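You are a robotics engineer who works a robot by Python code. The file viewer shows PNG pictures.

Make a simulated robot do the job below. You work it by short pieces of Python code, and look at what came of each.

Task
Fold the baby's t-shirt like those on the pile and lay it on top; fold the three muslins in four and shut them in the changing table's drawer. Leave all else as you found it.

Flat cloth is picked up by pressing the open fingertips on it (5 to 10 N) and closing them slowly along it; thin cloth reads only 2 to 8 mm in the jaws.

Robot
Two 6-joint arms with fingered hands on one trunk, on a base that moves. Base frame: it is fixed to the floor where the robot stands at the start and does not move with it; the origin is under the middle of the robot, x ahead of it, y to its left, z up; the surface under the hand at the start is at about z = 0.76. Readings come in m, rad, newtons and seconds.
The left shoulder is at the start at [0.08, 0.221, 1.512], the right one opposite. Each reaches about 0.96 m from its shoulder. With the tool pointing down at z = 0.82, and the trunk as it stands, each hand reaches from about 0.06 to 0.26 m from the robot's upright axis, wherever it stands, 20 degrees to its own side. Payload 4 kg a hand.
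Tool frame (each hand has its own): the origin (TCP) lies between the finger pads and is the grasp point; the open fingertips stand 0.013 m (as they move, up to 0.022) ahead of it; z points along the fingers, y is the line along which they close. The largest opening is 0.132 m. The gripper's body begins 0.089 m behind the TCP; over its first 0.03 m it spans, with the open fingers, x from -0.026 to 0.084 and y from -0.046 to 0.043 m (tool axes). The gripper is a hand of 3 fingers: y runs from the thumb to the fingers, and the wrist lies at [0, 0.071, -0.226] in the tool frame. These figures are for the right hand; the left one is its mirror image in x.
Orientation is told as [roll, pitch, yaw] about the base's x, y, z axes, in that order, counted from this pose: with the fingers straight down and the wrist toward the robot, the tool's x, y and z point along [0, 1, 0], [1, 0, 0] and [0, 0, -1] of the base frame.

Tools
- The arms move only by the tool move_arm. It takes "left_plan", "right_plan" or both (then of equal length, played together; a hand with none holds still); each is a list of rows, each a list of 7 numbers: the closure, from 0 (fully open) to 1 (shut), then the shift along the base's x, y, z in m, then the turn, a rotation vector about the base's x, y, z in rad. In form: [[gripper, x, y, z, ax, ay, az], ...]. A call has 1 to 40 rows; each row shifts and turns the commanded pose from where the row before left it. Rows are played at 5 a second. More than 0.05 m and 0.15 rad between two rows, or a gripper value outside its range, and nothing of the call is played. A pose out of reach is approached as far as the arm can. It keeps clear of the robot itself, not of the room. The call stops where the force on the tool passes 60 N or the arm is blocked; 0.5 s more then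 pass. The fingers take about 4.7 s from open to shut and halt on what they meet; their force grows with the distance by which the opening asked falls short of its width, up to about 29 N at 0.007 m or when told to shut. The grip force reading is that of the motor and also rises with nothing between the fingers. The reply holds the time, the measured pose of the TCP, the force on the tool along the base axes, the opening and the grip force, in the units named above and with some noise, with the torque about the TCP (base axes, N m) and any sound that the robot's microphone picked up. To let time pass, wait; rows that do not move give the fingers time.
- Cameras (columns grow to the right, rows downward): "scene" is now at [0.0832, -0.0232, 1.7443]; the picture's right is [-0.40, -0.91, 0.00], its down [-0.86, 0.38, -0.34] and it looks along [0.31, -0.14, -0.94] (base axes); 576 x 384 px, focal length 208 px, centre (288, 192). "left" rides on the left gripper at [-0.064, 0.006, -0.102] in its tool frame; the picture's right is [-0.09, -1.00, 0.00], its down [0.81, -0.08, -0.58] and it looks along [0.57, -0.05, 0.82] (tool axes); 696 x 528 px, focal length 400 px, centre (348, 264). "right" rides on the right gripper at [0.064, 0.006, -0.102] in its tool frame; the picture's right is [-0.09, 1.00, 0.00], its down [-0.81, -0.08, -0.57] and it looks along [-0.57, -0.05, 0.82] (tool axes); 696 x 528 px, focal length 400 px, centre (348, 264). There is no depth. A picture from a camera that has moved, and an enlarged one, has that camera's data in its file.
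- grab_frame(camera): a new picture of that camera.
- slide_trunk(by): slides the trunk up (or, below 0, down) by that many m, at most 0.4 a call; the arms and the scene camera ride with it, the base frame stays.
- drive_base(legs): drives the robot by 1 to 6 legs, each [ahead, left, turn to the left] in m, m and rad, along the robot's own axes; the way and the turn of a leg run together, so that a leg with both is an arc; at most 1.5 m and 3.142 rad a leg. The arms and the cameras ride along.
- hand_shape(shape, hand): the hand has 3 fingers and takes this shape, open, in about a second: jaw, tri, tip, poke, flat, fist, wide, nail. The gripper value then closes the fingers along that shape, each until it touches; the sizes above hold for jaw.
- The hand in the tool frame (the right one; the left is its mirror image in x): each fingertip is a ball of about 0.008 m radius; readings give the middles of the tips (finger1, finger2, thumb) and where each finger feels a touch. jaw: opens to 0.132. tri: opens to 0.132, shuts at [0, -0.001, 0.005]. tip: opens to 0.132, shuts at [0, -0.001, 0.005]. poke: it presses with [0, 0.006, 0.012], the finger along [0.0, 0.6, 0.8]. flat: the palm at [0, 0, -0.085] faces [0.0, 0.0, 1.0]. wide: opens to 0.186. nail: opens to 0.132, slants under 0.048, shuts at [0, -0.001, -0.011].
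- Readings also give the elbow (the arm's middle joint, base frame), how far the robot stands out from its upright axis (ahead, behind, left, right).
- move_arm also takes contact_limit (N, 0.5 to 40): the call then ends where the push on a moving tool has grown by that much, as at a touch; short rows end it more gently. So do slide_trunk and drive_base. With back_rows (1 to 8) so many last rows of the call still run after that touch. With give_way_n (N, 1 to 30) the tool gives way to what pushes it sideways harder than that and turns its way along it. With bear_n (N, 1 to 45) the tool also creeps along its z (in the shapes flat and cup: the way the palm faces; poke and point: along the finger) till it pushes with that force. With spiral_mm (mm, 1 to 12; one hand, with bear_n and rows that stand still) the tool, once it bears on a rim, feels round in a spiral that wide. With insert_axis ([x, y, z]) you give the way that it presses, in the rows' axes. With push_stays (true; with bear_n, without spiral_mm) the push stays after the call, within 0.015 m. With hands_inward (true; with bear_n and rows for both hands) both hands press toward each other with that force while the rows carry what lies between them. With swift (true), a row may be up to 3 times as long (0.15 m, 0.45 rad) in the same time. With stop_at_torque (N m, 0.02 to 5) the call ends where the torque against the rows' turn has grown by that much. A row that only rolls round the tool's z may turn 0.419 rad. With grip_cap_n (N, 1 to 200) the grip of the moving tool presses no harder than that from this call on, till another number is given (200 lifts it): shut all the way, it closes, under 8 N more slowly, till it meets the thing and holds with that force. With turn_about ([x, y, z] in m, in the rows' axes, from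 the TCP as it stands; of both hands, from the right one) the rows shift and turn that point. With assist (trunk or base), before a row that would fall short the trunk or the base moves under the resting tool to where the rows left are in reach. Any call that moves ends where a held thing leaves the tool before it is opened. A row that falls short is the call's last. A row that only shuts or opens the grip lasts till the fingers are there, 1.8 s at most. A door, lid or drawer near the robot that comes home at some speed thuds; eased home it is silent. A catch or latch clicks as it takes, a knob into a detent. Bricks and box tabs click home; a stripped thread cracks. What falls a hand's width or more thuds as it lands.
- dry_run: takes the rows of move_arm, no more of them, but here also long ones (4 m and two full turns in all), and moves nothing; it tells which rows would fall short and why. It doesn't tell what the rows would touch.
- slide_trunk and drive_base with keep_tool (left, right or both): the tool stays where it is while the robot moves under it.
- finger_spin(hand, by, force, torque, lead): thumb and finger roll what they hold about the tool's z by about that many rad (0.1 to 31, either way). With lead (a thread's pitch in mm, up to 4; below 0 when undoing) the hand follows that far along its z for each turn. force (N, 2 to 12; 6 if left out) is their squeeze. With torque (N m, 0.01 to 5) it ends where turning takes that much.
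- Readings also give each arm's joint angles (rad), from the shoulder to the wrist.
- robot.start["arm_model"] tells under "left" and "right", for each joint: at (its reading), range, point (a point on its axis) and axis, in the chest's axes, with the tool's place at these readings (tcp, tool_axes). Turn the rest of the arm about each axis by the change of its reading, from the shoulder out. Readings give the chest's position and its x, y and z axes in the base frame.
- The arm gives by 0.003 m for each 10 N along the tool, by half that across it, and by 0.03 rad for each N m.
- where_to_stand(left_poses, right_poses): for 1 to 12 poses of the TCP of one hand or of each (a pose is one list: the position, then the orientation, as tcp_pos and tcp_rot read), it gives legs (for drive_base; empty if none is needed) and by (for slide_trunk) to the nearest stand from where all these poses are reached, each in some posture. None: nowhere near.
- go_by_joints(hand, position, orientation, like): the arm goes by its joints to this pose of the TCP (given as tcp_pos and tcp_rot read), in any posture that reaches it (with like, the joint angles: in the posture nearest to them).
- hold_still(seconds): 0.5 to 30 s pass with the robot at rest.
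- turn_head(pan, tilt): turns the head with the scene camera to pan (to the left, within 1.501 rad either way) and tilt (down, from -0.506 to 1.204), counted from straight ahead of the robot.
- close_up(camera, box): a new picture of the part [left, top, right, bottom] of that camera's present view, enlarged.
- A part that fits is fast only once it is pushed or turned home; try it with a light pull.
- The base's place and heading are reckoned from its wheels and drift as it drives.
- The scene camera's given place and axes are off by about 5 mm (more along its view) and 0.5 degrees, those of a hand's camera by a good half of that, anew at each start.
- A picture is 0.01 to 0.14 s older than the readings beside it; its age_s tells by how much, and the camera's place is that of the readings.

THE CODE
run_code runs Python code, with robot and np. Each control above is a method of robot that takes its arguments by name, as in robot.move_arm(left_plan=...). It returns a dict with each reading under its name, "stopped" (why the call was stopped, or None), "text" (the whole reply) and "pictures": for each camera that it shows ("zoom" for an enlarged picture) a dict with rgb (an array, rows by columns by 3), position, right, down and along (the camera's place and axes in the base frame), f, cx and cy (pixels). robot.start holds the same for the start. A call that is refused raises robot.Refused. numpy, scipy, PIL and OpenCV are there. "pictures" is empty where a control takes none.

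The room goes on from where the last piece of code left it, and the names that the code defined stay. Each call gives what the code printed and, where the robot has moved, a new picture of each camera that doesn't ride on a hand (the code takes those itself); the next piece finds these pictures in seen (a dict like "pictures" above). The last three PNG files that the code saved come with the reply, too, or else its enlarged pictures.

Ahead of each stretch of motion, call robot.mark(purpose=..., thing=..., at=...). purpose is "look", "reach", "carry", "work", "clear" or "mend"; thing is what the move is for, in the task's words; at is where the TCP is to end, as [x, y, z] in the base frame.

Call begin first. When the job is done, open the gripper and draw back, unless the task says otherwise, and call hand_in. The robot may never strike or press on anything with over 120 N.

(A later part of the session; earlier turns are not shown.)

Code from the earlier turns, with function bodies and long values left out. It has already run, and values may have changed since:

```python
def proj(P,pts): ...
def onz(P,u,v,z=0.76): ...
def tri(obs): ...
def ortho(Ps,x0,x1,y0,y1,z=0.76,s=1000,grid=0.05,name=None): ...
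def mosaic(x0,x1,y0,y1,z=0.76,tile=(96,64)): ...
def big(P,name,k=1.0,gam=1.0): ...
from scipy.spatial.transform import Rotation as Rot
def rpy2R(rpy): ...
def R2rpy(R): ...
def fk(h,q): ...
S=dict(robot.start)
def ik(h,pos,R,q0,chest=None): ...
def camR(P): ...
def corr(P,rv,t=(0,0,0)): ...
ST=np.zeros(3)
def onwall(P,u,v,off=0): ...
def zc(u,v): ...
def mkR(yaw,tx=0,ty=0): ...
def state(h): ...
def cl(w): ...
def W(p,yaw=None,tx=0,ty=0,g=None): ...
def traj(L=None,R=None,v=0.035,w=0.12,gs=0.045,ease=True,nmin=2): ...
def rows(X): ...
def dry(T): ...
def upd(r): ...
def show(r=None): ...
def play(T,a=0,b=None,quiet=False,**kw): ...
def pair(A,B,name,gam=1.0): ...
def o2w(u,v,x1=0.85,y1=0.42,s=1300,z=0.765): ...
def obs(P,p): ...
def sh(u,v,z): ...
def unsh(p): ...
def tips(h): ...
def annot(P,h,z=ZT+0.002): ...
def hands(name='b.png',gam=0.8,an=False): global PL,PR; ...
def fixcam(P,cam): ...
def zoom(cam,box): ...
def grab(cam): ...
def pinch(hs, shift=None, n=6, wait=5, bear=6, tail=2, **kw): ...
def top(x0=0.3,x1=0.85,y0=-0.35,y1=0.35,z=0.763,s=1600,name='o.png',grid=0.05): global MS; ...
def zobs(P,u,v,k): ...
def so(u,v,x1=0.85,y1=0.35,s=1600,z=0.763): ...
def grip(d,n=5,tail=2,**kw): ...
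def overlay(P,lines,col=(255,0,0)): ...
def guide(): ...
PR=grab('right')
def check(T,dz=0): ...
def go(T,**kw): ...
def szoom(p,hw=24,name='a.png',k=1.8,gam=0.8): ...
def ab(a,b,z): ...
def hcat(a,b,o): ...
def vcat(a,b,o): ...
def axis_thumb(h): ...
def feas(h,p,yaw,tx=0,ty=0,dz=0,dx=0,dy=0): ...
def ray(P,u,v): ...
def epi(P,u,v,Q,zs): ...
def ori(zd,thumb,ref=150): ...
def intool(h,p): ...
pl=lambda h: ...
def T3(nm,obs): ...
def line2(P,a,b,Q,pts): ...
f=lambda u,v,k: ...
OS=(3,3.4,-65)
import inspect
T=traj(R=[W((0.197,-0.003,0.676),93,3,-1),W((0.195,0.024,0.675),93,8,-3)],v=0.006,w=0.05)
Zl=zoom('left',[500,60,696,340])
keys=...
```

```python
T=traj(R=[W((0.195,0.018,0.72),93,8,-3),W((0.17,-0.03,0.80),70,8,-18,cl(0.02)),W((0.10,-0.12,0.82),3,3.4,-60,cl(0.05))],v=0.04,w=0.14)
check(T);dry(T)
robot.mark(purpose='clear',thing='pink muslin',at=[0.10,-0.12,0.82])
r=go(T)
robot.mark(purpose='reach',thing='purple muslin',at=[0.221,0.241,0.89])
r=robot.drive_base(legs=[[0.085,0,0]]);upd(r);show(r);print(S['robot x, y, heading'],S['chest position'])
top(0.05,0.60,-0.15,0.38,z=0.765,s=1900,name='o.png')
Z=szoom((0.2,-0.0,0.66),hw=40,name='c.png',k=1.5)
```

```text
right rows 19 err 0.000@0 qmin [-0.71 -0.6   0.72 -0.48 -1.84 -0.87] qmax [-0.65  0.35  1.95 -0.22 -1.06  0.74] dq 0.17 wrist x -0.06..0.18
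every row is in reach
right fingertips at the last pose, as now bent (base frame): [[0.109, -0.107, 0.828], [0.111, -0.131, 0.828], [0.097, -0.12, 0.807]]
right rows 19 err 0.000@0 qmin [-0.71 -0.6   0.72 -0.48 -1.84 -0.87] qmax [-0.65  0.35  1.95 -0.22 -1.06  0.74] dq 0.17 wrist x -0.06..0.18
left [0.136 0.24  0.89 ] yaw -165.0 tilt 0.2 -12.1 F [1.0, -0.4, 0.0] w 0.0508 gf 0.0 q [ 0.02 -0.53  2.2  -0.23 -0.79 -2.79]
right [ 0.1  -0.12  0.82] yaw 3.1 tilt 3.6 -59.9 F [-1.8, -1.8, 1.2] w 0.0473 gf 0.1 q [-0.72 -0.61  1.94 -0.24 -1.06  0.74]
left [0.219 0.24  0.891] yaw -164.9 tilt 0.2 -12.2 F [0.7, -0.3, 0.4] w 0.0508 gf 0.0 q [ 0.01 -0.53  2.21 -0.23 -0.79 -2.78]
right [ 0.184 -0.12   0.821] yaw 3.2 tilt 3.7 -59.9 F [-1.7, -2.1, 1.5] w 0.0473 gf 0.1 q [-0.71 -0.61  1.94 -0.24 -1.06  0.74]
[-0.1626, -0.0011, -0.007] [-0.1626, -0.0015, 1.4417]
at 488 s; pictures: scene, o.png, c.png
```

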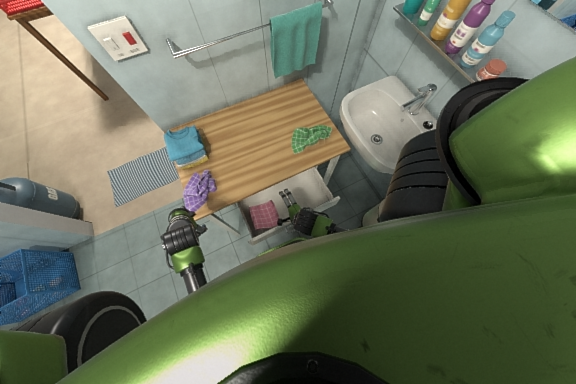

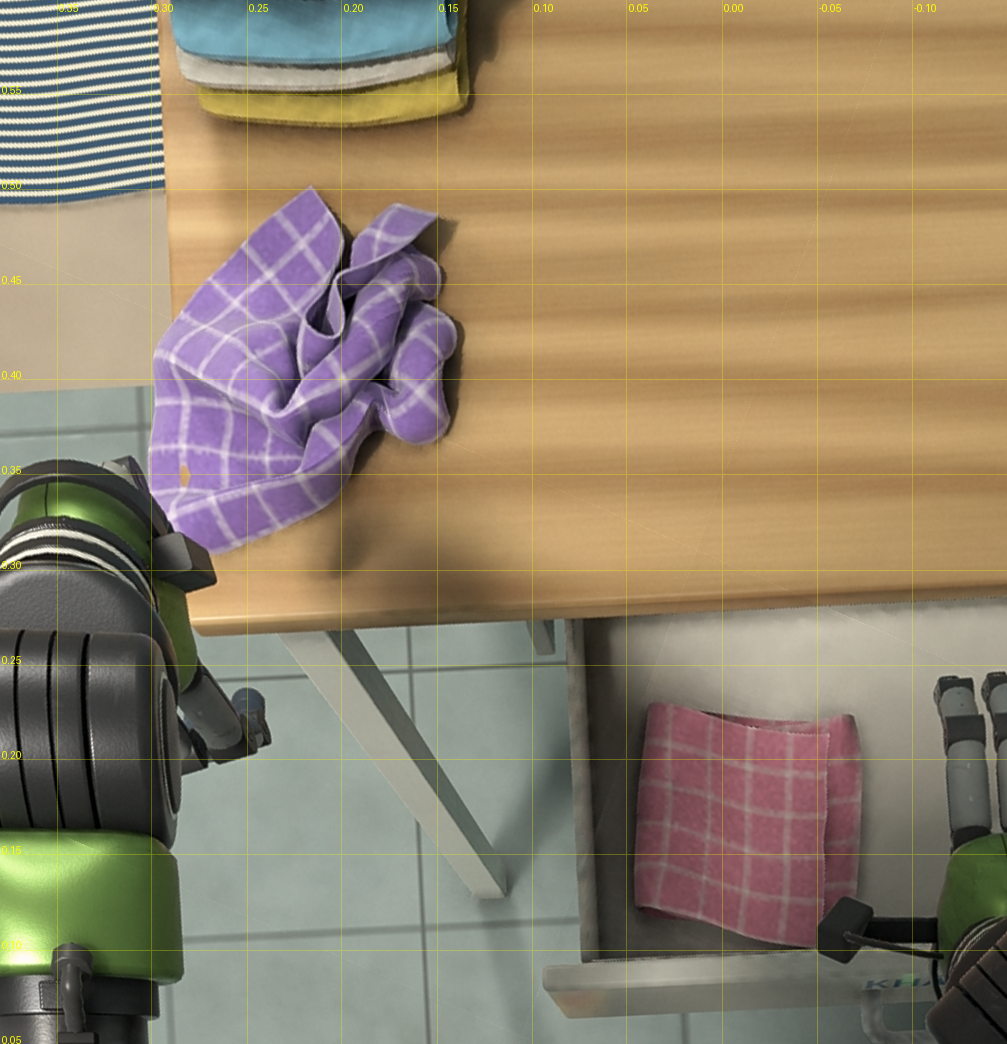

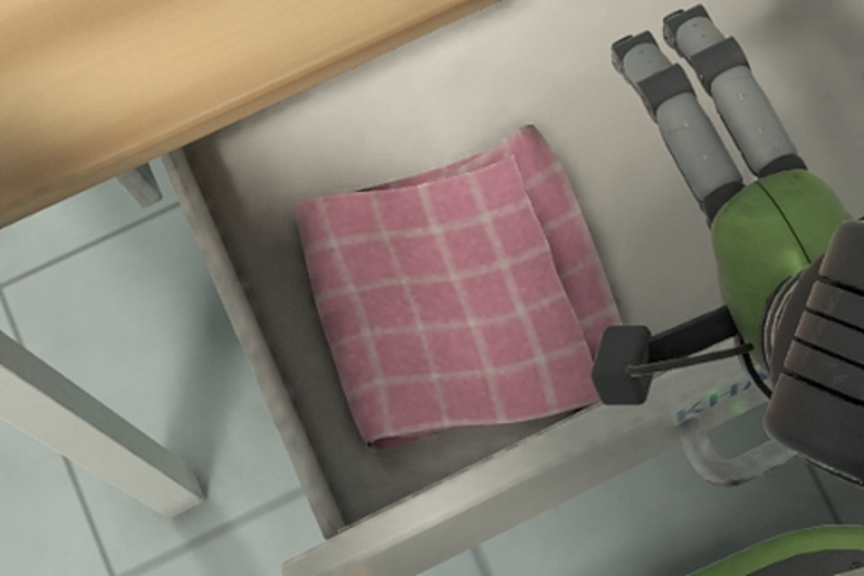

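```python
T=traj(L=[W((0.30,0.225,0.885),-95,0,-22,cl(0.065)),W((0.375,0.21,0.845),-35,0,-14,cl(0.079)),W((0.39,0.206,0.812),-20,0,-4,cl(0.079))],v=0.04,w=0.14)
check(T);dry(T)
robot.mark(purpose='reach',thing='purple muslin',at=[0.39,0.206,0.785])
r=go(T)
hands('b.png',an=True);print(tips('left'))
```

```text
left rows 21 err 0.015@20 qmin [-0.22 -0.53  0.96 -0.8  -2.01 -2.78] qmax [ 0.01  0.45  2.2  -0.2  -0.8  -0.3 ] dq 0.23 wrist x 0.10..0.44
left hand would fall short: row 18, 19, 20 (row 18: joint 5 at its end (1 is at the shoulder); short by 0.004 m and 0.07 rad; the last pose is in reach with the trunk moved by 0.05 m; with assist the robot looks for a place from which the rows are in reach)
left fingertips at the last pose, as now bent (base frame): [[0.418, 0.183, 0.808], [0.426, 0.206, 0.809], [0.359, 0.218, 0.805]]
left rows 21 err 0.015@20 qmin [-0.22 -0.53  0.96 -0.8  -2.01 -2.78] qmax [ 0.01  0.45  2.2  -0.2  -0.8  -0.3 ] dq 0.23 wrist x 0.10..0.44
Traceback (most recent call last):
  File "code195", line 4, in <module>
    r=go(T)
  File "code34", line 15, in go
    if not check(T): raise RuntimeError('out of reach')
                     ^^^^^^^^^^^^^^^^^^^^^^^^^^^^^^^^^^
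RuntimeError: out of reach
at 488 s; pictures: scene
```

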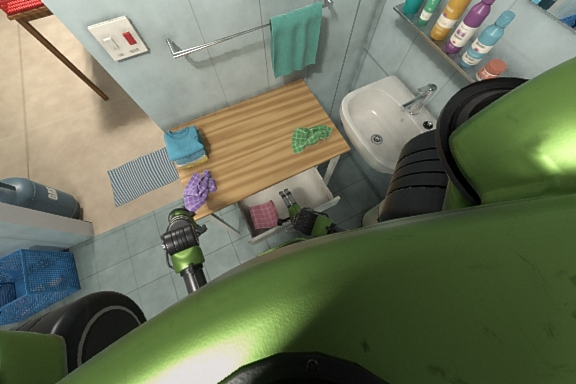

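```python
for z,ty in ((0.81,-10),(0.80,-7),(0.79,-3),(0.78,0),(0.775,0),(0.785,0)):
    print(z,ty,feas('left',(0.39,0.206,z),-20,0,ty))
T=traj(L=[W((0.30,0.225,0.885),-95,0,-24,cl(0.065)),W((0.372,0.21,0.845),-38,0,-19,cl(0.079)),W((0.39,0.206,0.812),-20,0,-11,cl(0.079))],v=0.04,w=0.14)
check(T);dry(T)
robot.mark(purpose='reach',thing='purple muslin',at=[0.39,0.206,0.785])
r=go(T)
hands('b.png',an=True);print(tips('left'))
```

```text
0.81 -10 (np.float64(0.0008493009327026919), array([-0.07,  0.34,  1.16, -0.21, -2.01, -0.29]))
0.8 -7 (np.float64(8.06247971567213e-06), array([-0.07,  0.39,  1.06, -0.2 , -2.  , -0.29]))
0.79 -3 (np.float64(1.7160693201247174e-07), array([-0.07,  0.46,  0.91, -0.2 , -1.99, -0.29]))
0.78 0 (np.float64(4.844416657395092e-09), array([-0.07,  0.54,  0.74, -0.19, -1.95, -0.29]))
0.775 0 (np.float64(8.073120858804505e-14), array([-0.07,  0.55,  0.71, -0.19, -1.93, -0.28]))
0.785 0 (np.float64(2.442647651589265e-07), array([-0.07,  0.53,  0.78, -0.19, -1.98, -0.29]))
left rows 21 err 0.000@21 qmin [-0.22 -0.53  1.19 -0.82 -2.01 -2.78] qmax [ 0.01  0.33  2.2  -0.21 -0.8  -0.29] dq 0.24 wrist x 0.10..0.41
every row is in reach
left fingertips at the last pose, as now bent (base frame): [[0.418, 0.184, 0.812], [0.426, 0.206, 0.813], [0.36, 0.218, 0.801]]
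left rows 21 err 0.000@21 qmin [-0.22 -0.53  1.19 -0.82 -2.01 -2.78] qmax [ 0.01  0.33  2.2  -0.21 -0.8  -0.29] dq 0.24 wrist x 0.10..0.41
left [0.391 0.206 0.811] yaw -20.2 tilt 0.2 -10.8 F [0.8, -0.4, 0.5] w 0.0789 gf 0.1 q [-0.07  0.32  1.21 -0.21 -2.01 -0.29]
right [ 0.185 -0.12   0.82 ] yaw 3.2 tilt 3.7 -59.9 F [-2.1, -2.1, 1.7] w 0.0473 gf 0.0 q [-0.71 -0.61  1.94 -0.24 -1.06  0.74]
[[0.431 0.179 0.814]
 [0.439 0.202 0.815]
 [0.347 0.223 0.799]]
at 493 s; pictures: scene, b.png
```

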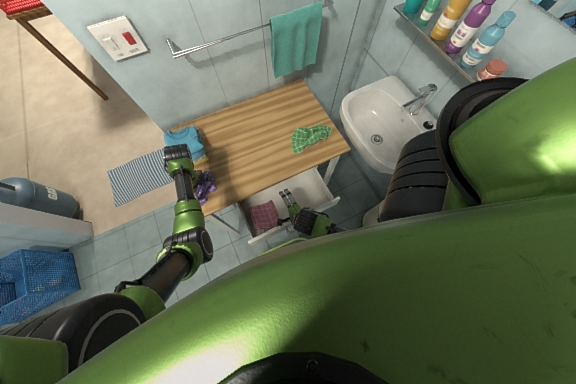

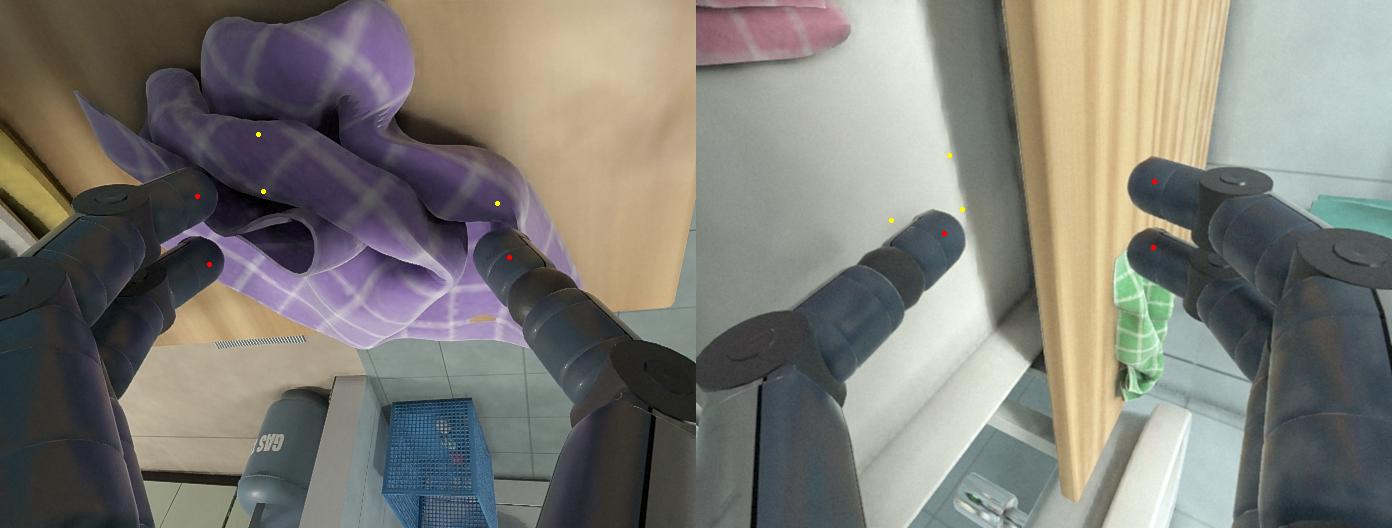

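```python
T=traj(L=[W((0.39,0.206,0.795),-20,0,-5.5),W((0.39,0.206,0.783),-20,0,-1),W((0.39,0.206,0.772),-20,0,0)],v=0.006,w=0.04,ease=False)
r=go(T,contact_limit=4)
hands('b.png',an=True);print(tips('left'),r.get('left_touch'))
```

```text
left rows 7 err 0.000@0 qmin [-0.07  0.33  0.71 -0.21 -2.01 -0.29] qmax [-0.07  0.55  1.19 -0.19 -1.92 -0.28] dq 0.10 wrist x 0.41..0.46
STOPPED stopped in row 7 (left hand): the force on the tool changed by as much as was asked; the commanded pose now lies on the row's line, as far along as the tool got
left [0.391 0.206 0.776] yaw -19.8 tilt -0.3 -0.6 F [0.8, -0.1, 1.9] w 0.0789 gf 0.1 q [-0.06  0.52  0.78 -0.19 -1.95 -0.29]
right [ 0.185 -0.12   0.82 ] yaw 3.2 tilt 3.7 -59.9 F [-1.8, -2.4, 1.8] w 0.0473 gf 0.1 q [-0.71 -0.61  1.94 -0.24 -1.06  0.74]
[[0.431 0.178 0.772]
 [0.44  0.2   0.772]
 [0.345 0.222 0.772]] None
at 496 s; pictures: scene, b.png
```

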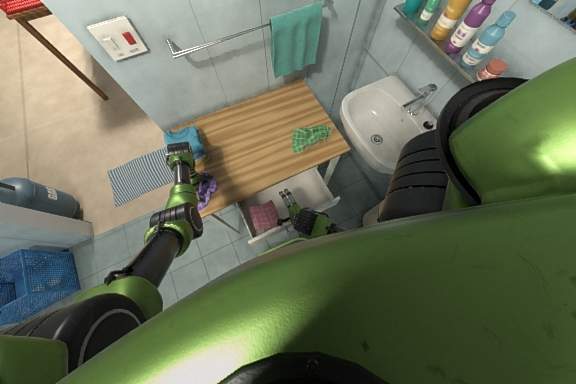

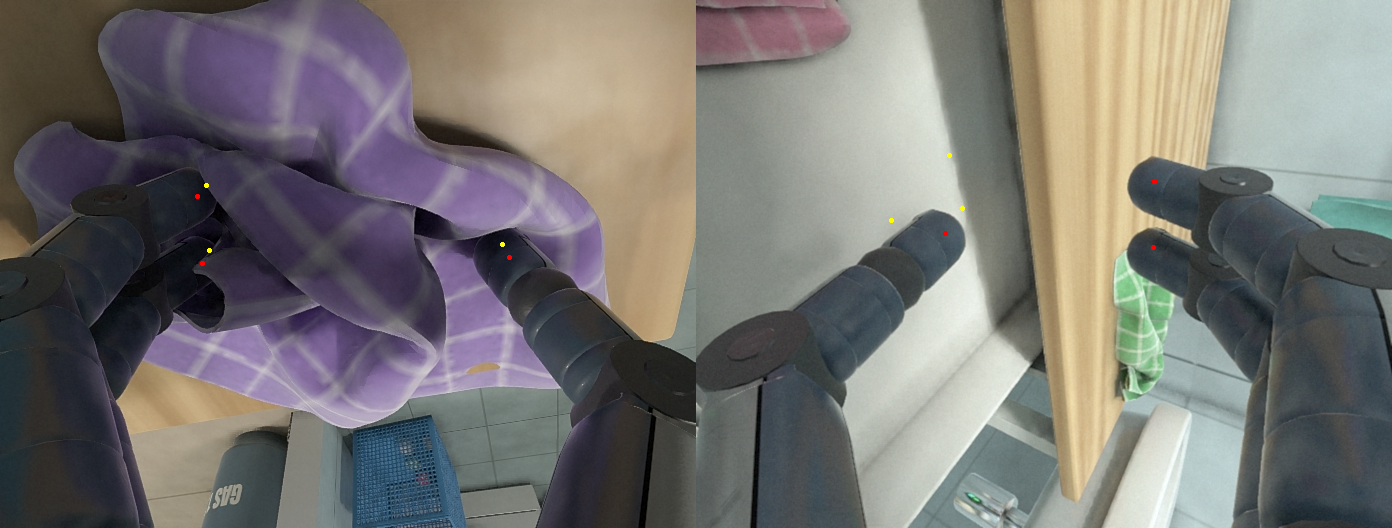

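```python
z=0.776
T=traj(L=[W((0.388,0.16,z),5,0,0),W((0.365,0.105,z),58,0,0),W((0.335,0.07,z),103,0,0)],v=0.014,w=0.10)
check(T);dry(T)
robot.mark(purpose='work',thing='purple muslin',at=[0.335,0.07,z])
r=go(T,bear_n=4)
hands('b.png',an=True);print(tips('left'))
top(0.15,0.55,-0.15,0.30,z=0.763,s=2200,name='o.png')
```

```text
left rows 24 err 0.000@22 qmin [-0.2   0.09  0.7  -0.19 -1.96 -0.29] qmax [-0.06  0.56  1.38  0.7  -1.23  1.84] dq 0.11 wrist x 0.32..0.46
every row is in reach
left fingertips at the last pose, as now bent (base frame): [[0.335, 0.119, 0.771], [0.312, 0.114, 0.771], [0.345, 0.023, 0.772]]
left rows 24 err 0.000@22 qmin [-0.2   0.09  0.7  -0.19 -1.96 -0.29] qmax [-0.06  0.56  1.38  0.7  -1.23  1.84] dq 0.11 wrist x 0.32..0.46
left [0.335 0.07  0.776] yaw 102.7 tilt -0.0 0.2 F [2.2, 0.7, 4.9] w 0.0786 gf 0.0 q [-0.19  0.09  1.38  0.67 -1.23  1.84]
right [ 0.185 -0.12   0.82 ] yaw 3.2 tilt 3.7 -59.9 F [-1.8, -2.4, 1.9] w 0.0473 gf 0.0 q [-0.71 -0.61  1.94 -0.24 -1.06  0.74]
[[0.337 0.119 0.771]
 [0.313 0.112 0.771]
 [0.346 0.023 0.772]]
at 501 s; pictures: scene, b.png, o.png
```

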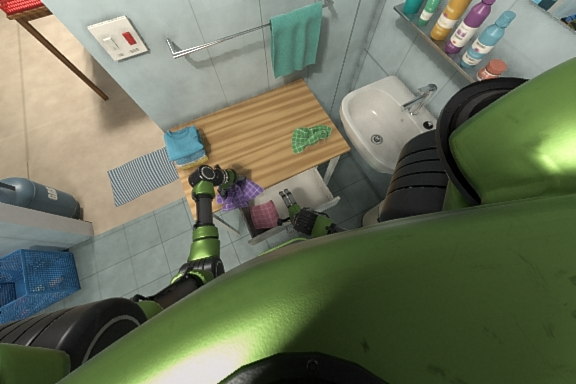

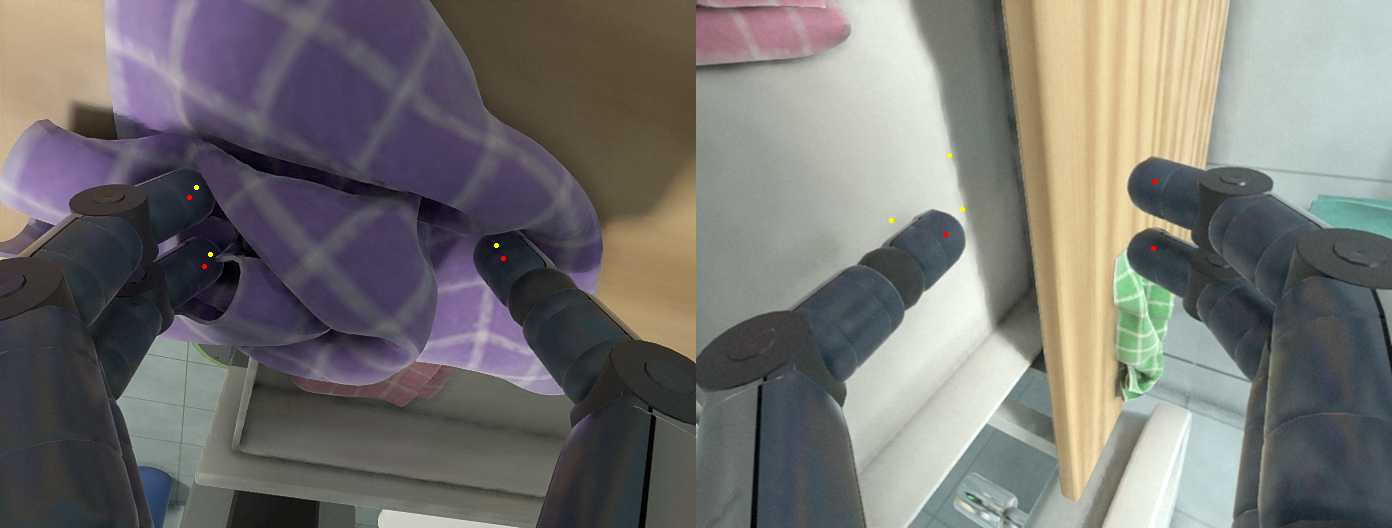

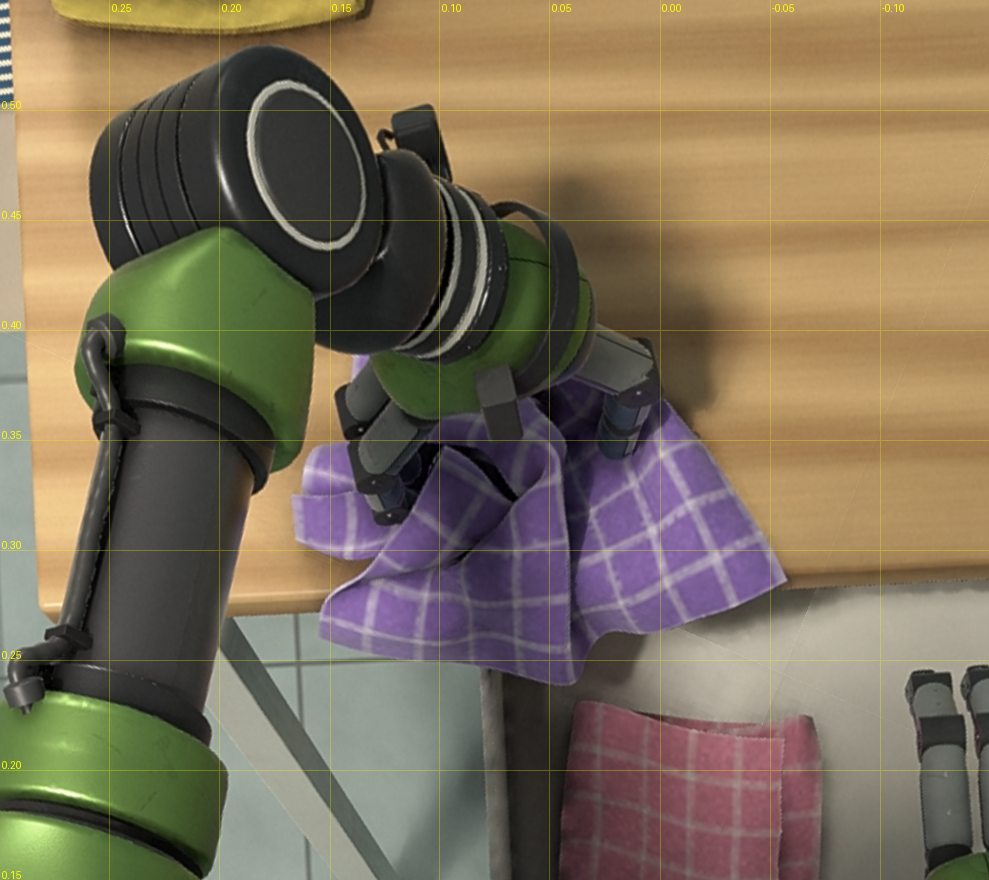

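```python
T=traj(L=[W((0.306,0.069,z),98.5,0,0)],v=0.009,w=0.05)
robot.mark(purpose='work',thing='purple muslin',at=[0.306,0.069,z])
r=go(T,bear_n=4)
hands('b.png',an=True);print(tips('left'))
top(0.15,0.45,-0.15,0.25,z=0.763,s=2600,name='o.png')
```

```text
left rows 6 err 0.000@1 qmin [-0.21  0.03  1.38  0.67 -1.28  1.8 ] qmax [-0.19  0.1   1.46  0.68 -1.23  1.84] dq 0.02 wrist x 0.30..0.32
left [0.306 0.069 0.776] yaw 98.9 tilt 0.0 -0.1 F [1.7, 0.1, 4.1] w 0.0786 gf 0.0 q [-0.21  0.02  1.47  0.68 -1.27  1.8 ]
right [ 0.185 -0.12   0.82 ] yaw 3.2 tilt 3.7 -59.9 F [-1.7, -2.5, 1.9] w 0.0473 gf 0.0 q [-0.71 -0.61  1.94 -0.24 -1.06  0.74]
[[0.31  0.117 0.771]
 [0.287 0.114 0.771]
 [0.314 0.021 0.772]]
at 503 s; pictures: scene, b.png, o.png
```

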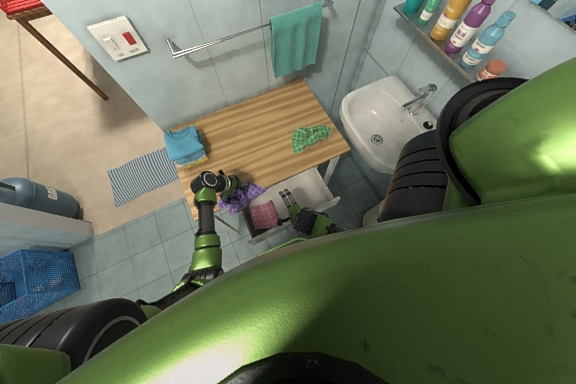

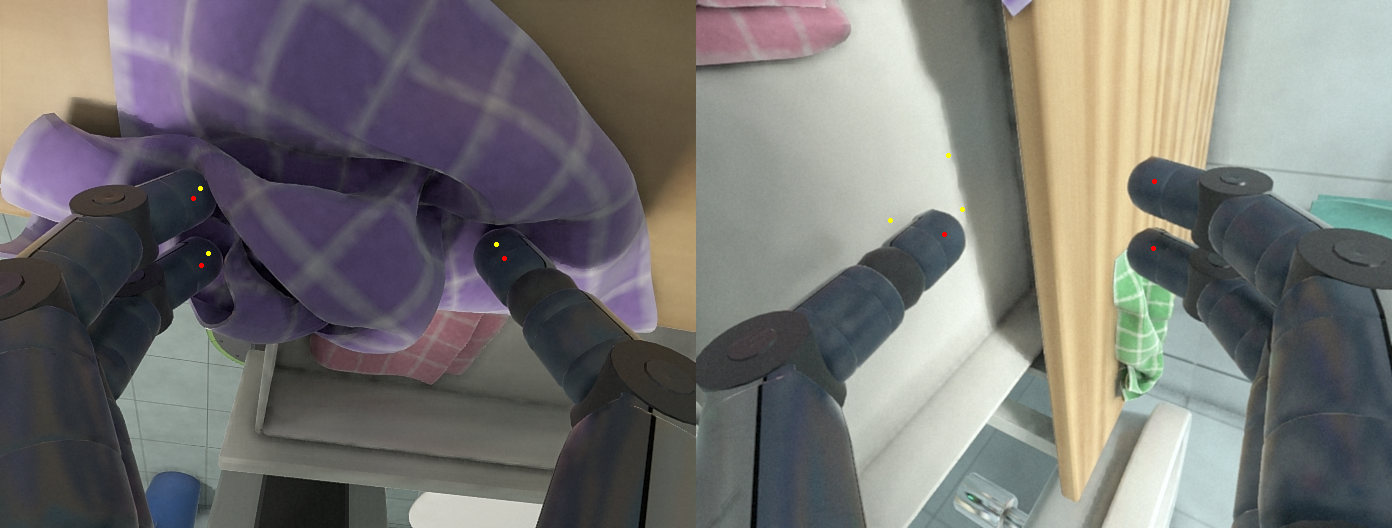

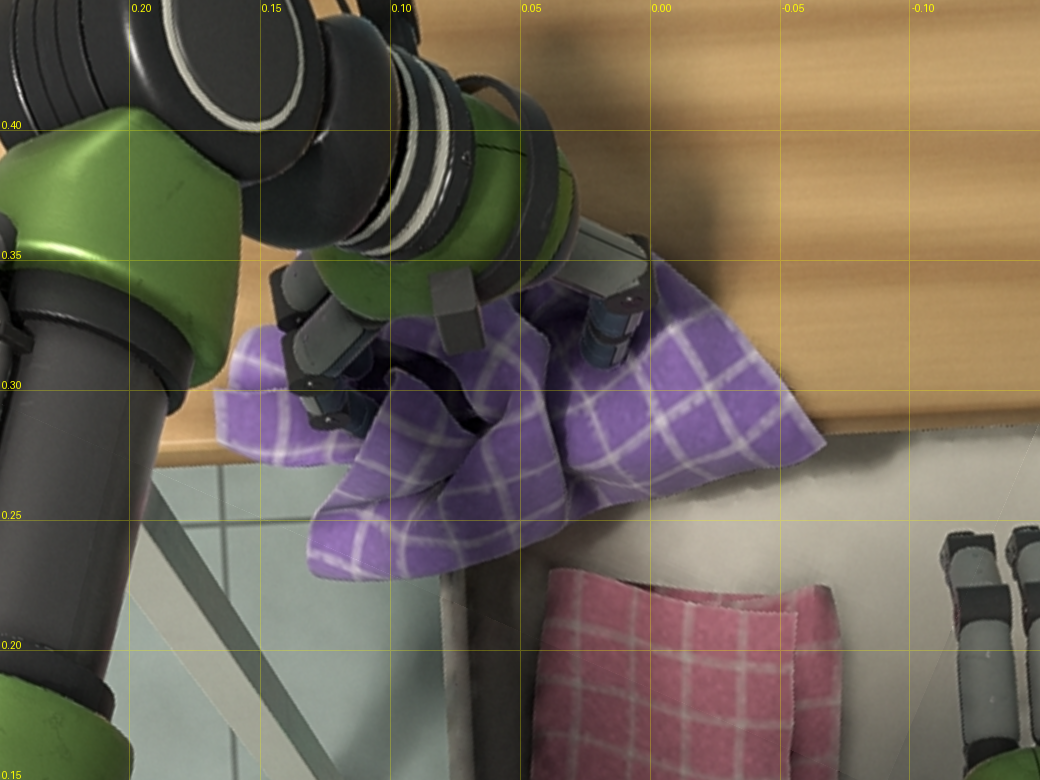

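```python
sl=state('left')
T=traj(L=[W((0.307,0.069,sl[2]-0.0005),86.5,0,0)],R=[W((0.218,-0.047,0.765),3,3.4,-65,cl(0.055))],v=0.02,w=0.05)
check(T);dry(T)
robot.mark(purpose='reach',thing='purple muslin',at=[0.218,-0.047,0.765])
r=go(T)
hands('b.png',an=False);print(tips('left'),tips('right'))
top(0.15,0.45,-0.15,0.25,z=0.763,s=2600,name='o.png')
```

```text
left rows 7 err 0.000@7 qmin [-0.21  0.03  1.41  0.68 -1.41  1.62] qmax [-0.2   0.07  1.46  0.7  -1.27  1.8 ] dq 0.04 wrist x 0.29..0.31
right rows 7 err 0.000@0 qmin [-0.92 -0.6   1.58 -0.4  -1.06  0.73] qmax [-0.7  -0.37  1.94 -0.23 -0.96  1.06] dq 0.07 wrist x 0.03..0.04
every row is in reach
left fingertips at the last pose, as now bent (base frame): [[0.321, 0.115, 0.769], [0.298, 0.118, 0.769], [0.303, 0.021, 0.77]]
right fingertips at the last pose, as now bent (base frame): [[0.236, -0.034, 0.792], [0.238, -0.058, 0.793], [0.208, -0.047, 0.733]]
left rows 7 err 0.000@7 qmin [-0.21  0.03  1.41  0.68 -1.41  1.62] qmax [-0.2   0.07  1.46  0.7  -1.27  1.8 ] dq 0.04 wrist x 0.29..0.31
right rows 7 err 0.000@0 qmin [-0.92 -0.6   1.58 -0.4  -1.06  0.73] qmax [-0.7  -0.37  1.94 -0.23 -0.96  1.06] dq 0.07 wrist x 0.03..0.04
left [0.306 0.069 0.776] yaw 86.6 tilt 0.2 -0.0 F [-1.4, 0.2, 6.5] w 0.0792 gf 0.0 q [-0.2   0.06  1.42  0.7  -1.41  1.62]
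right [ 0.218 -0.047  0.766] yaw 3.1 tilt 3.7 -65.0 F [-2.5, -2.9, 1.2] w 0.0528 gf 0.1 q [-0.92 -0.37  1.59 -0.4  -0.96  1.06]
[[0.321 0.117 0.772]
 [0.297 0.117 0.77 ]
 [0.304 0.021 0.772]] [[ 0.237 -0.035  0.796]
 [ 0.239 -0.058  0.795]
 [ 0.207 -0.048  0.731]]
at 505 s; pictures: scene, b.png, o.png
```

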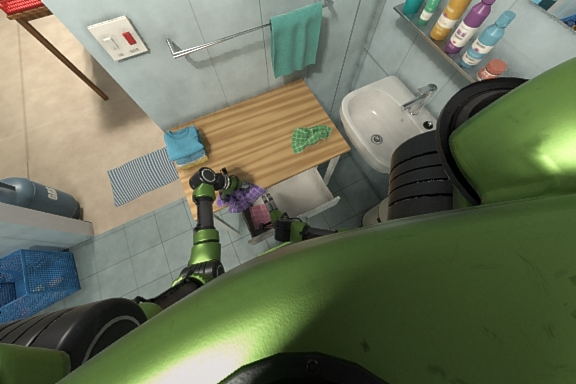

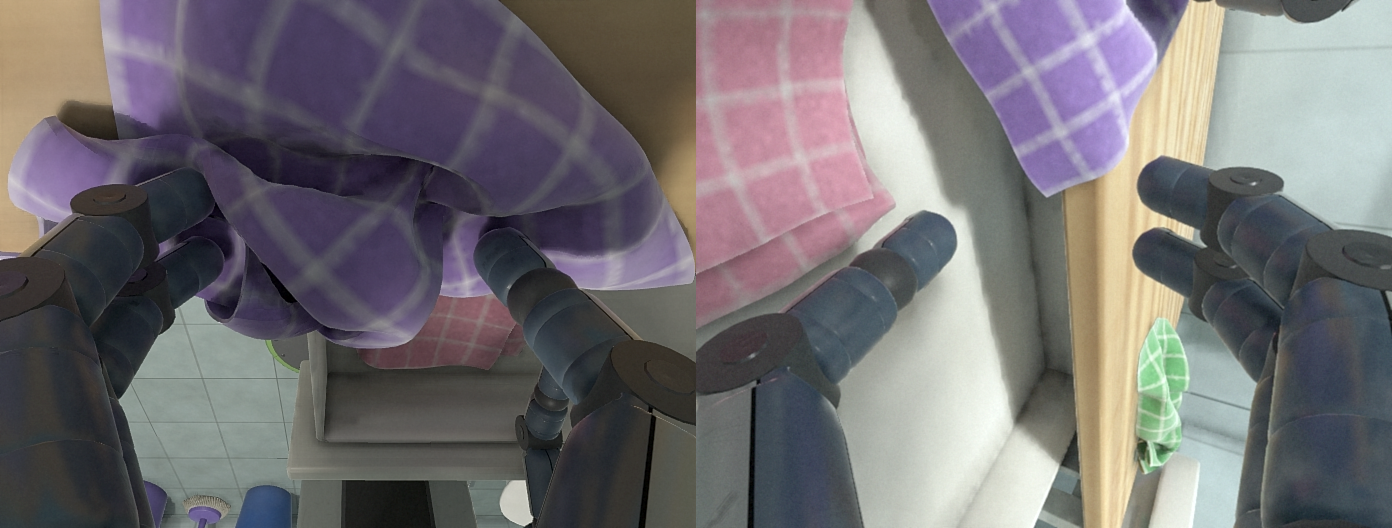

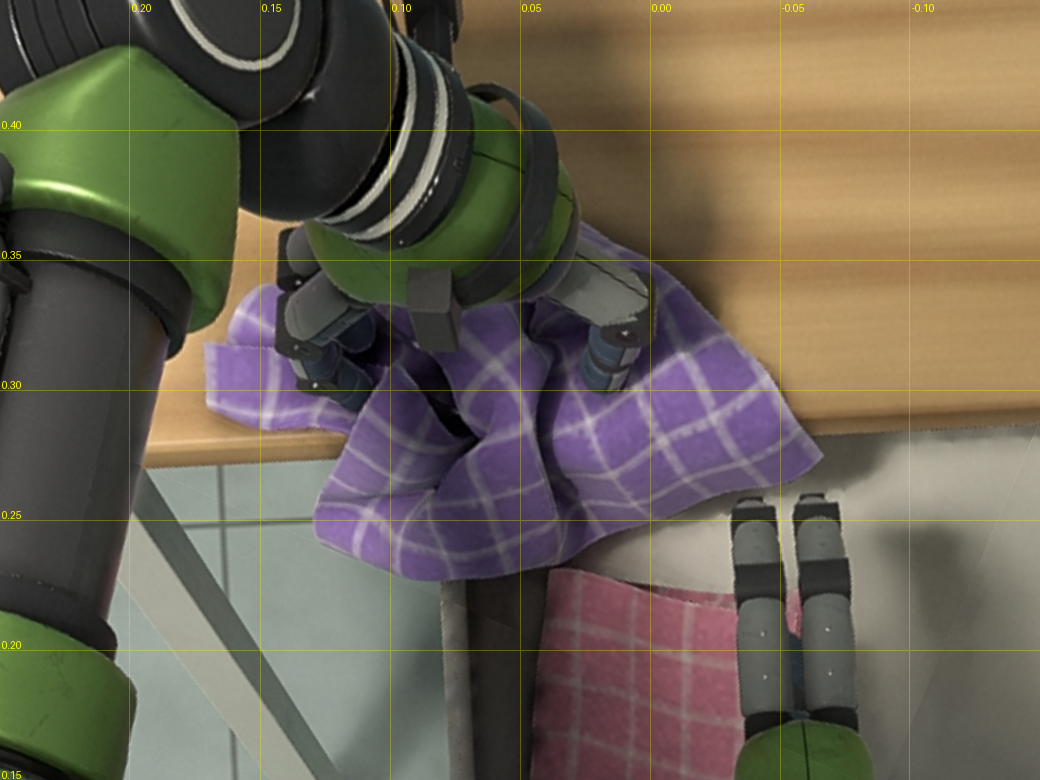

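```python
SC=grab('scene')
def oo(x,y,z=0.763):
    uv,_=proj(SC,[x,y,z]);return (SC,uv[0],uv[1])
C=T3('C',[(PR,350,195),oo(0.275,-0.0662)])
C1=T3('cross1',[(PR,366,133),oo(0.283,-0.0385)])
C2=T3('cross2',[(PR,336,72),oo(0.2765,-0.009)])
E1=T3('edge1',[(PR,321,158),oo(0.2635,-0.047)])
Z=szoom((0.27,0.04,0.75),hw=34,name='a.png',k=2)
Zr=zoom('right',[220,0,520,260]);big(Zr,'c.png',1.3,0.8)
```

```text
C [ 0.288 -0.067  0.729] [0.001 0.001]
cross1 [ 0.293 -0.038  0.737] [0.001 0.001]
cross2 [ 0.291 -0.01   0.726] [0.002 0.002]
edge1 [ 0.28  -0.047  0.72 ] [0.001 0.001]
Traceback (most recent call last):
  File "code38", line 3, in szoom
    Pq=grab('scene');uv,_=proj(Pq,p);Z=zoom('scene',[uv[0]-hw,uv[1]-hw*2/3,uv[0]+hw,uv[1]+hw*2/3])
  File "code9", line 5, in grab
    def grab(cam): return fixcam(robot.grab_frame(camera=cam)['pictures'][cam],cam)
                          ~~~~~~^^^^^^^^^^^^^^^^^^^^^^^^^^^^^^^^^^^^^^^^^^^^^^^^^^^
  File "code9", line 3, in fixcam
    def fixcam(P,cam): return corr(P,SC,ST) if cam=='scene' else corr(P,np.zeros(3),HC[cam])
                              ~~~~^^^^^^^^^
  File "code5", line 7, in corr
    Q=dict(P);C=camR(P);C2=C@Rot.from_rotvec(rv).as_matrix()
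                             ~~~~~~~~~~~~~~~^^^^
TypeError: float() argument must be a string or a real number, not 'dict'
at 505 s; pictures: none, as the robot has not moved
```

```python
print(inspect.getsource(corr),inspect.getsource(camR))
PS=SC
raw=robot.grab_frame(camera='scene')['pictures']['scene']
rv=Rot.from_matrix(camR(raw).T@camR(PS)).as_rotvec();print(rv,np.degrees(rv),ST)
SC=rv.copy()
Pc=grab('scene');print(np.abs(camR(Pc)-camR(PS)).max(),Pc['position']-PS['position'])
def oo(x,y,z=0.763):
    Pq=grab('scene');uv,_=proj(Pq,[x,y,z]);return (Pq,uv[0],uv[1])
Z=szoom((0.27,0.04,0.75),hw=34,name='a.png',k=2)
Zr=zoom('right',[220,0,520,260]);big(Zr,'c.png',1.3,0.8)
```

```text
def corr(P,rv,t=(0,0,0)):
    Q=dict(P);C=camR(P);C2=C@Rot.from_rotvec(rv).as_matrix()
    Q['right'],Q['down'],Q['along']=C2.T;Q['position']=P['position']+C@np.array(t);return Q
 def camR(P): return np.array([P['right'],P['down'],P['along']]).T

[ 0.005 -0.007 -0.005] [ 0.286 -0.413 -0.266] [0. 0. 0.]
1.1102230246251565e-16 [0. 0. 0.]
at 505 s; pictures: a.png, c.png
```

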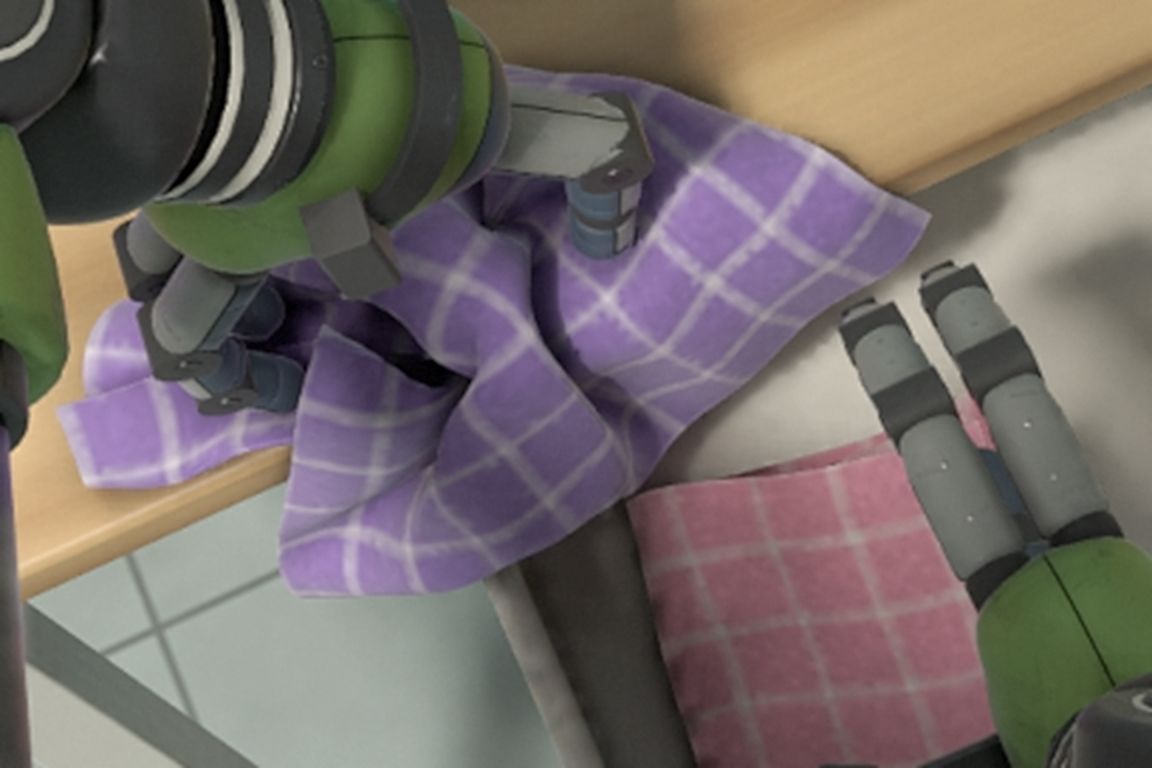

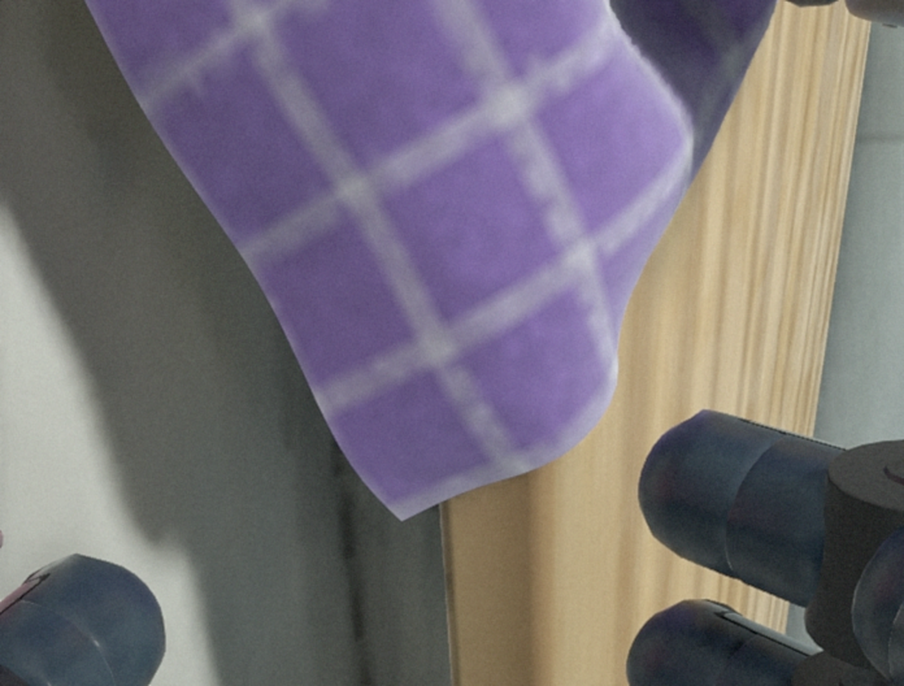

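```python
yy=-0.043
T=traj(R=[W((0.262,yy,0.7505),*OS,cl(0.072)),W((0.309,yy,0.7495),*OS,cl(0.072))],v=0.02)
check(T);dry(T)
robot.mark(purpose='reach',thing='purple muslin',at=[0.267,yy,0.758])
r=go(T,contact_limit=6)
hands('b.png',an=False);print(tips('right'))
```

```text
right rows 8 err 0.000@1 qmin [-0.92 -0.37  1.38 -0.4  -0.96  0.78] qmax [-0.67 -0.18  1.59 -0.32 -0.87  1.05] dq 0.05 wrist x 0.04..0.13
every row is in reach
right fingertips at the last pose, as now bent (base frame): [[0.328, -0.03, 0.779], [0.33, -0.054, 0.778], [0.298, -0.043, 0.714]]
right rows 8 err 0.000@1 qmin [-0.92 -0.37  1.38 -0.4  -0.96  0.78] qmax [-0.67 -0.18  1.59 -0.32 -0.87  1.05] dq 0.05 wrist x 0.04..0.13
left [0.307 0.069 0.776] yaw 86.6 tilt 0.1 -0.0 F [-1.3, -0.6, 6.4] w 0.0789 gf 0.0 q [-0.2   0.06  1.42  0.7  -1.41  1.62]
right [ 0.309 -0.043  0.749] yaw 2.9 tilt 3.0 -65.0 F [-2.3, -2.7, 1.1] w 0.0728 gf 0.1 q [-0.67 -0.18  1.38 -0.33 -0.87  0.79]
[[ 0.332 -0.029  0.787]
 [ 0.333 -0.053  0.786]
 [ 0.295 -0.044  0.706]]
at 509 s; pictures: scene, b.png
```

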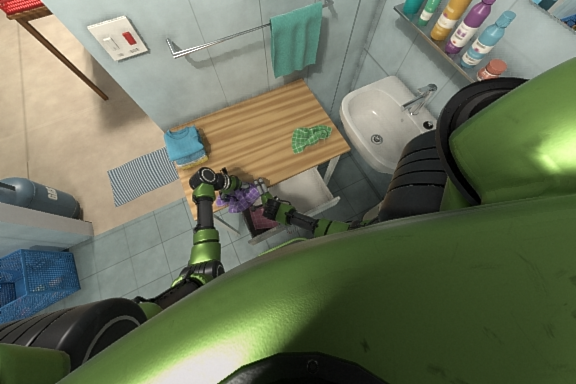

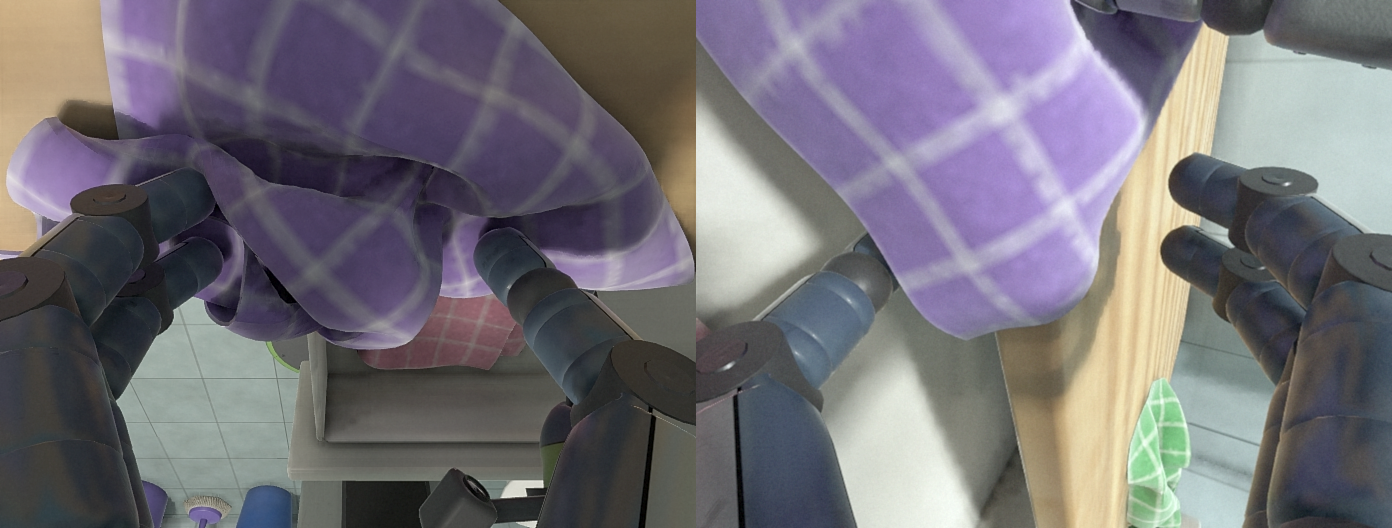

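```python
T=traj(R=[W((0.296,yy,0.757),*OS,cl(0.06)),W((0.282,yy,0.76),*OS,cl(0.04)),W((0.271,yy,0.76),*OS,cl(0.018)),W((0.267,yy,0.759),*OS,1.0)],v=0.008,gs=0.04)
robot.mark(purpose='reach',thing='purple muslin',at=[0.267,yy,0.759])
T['right']=np.vstack([T['right'],T['right'][-1],T['right'][-1]])
r=go(T)
hands('b.png',an=False);print(tips('right'),r.get('right_touch'))
Z=szoom((0.27,0.04,0.75),hw=34,name='a.png',k=2)
```

```text
right rows 18 err 0.000@5 qmin [-0.77 -0.27  1.38 -0.36 -0.92  0.79] qmax [-0.67 -0.18  1.49 -0.33 -0.87  0.89] dq 0.02 wrist x 0.09..0.13
left [0.307 0.069 0.776] yaw 86.6 tilt 0.1 -0.1 F [-1.0, -0.2, 6.2] w 0.0792 gf 0.1 q [-0.2   0.06  1.42  0.7  -1.41  1.62]
right [ 0.267 -0.044  0.759] yaw 3.0 tilt 3.1 -65.1 F [-1.3, -2.1, 1.3] w 0.0055 gf 12.1 q [-0.78 -0.27  1.49 -0.37 -0.92  0.9 ]
[[ 0.271 -0.031  0.764]
 [ 0.273 -0.055  0.763]
 [ 0.266 -0.044  0.753]] None
at 513 s; pictures: scene, b.png, a.png
```

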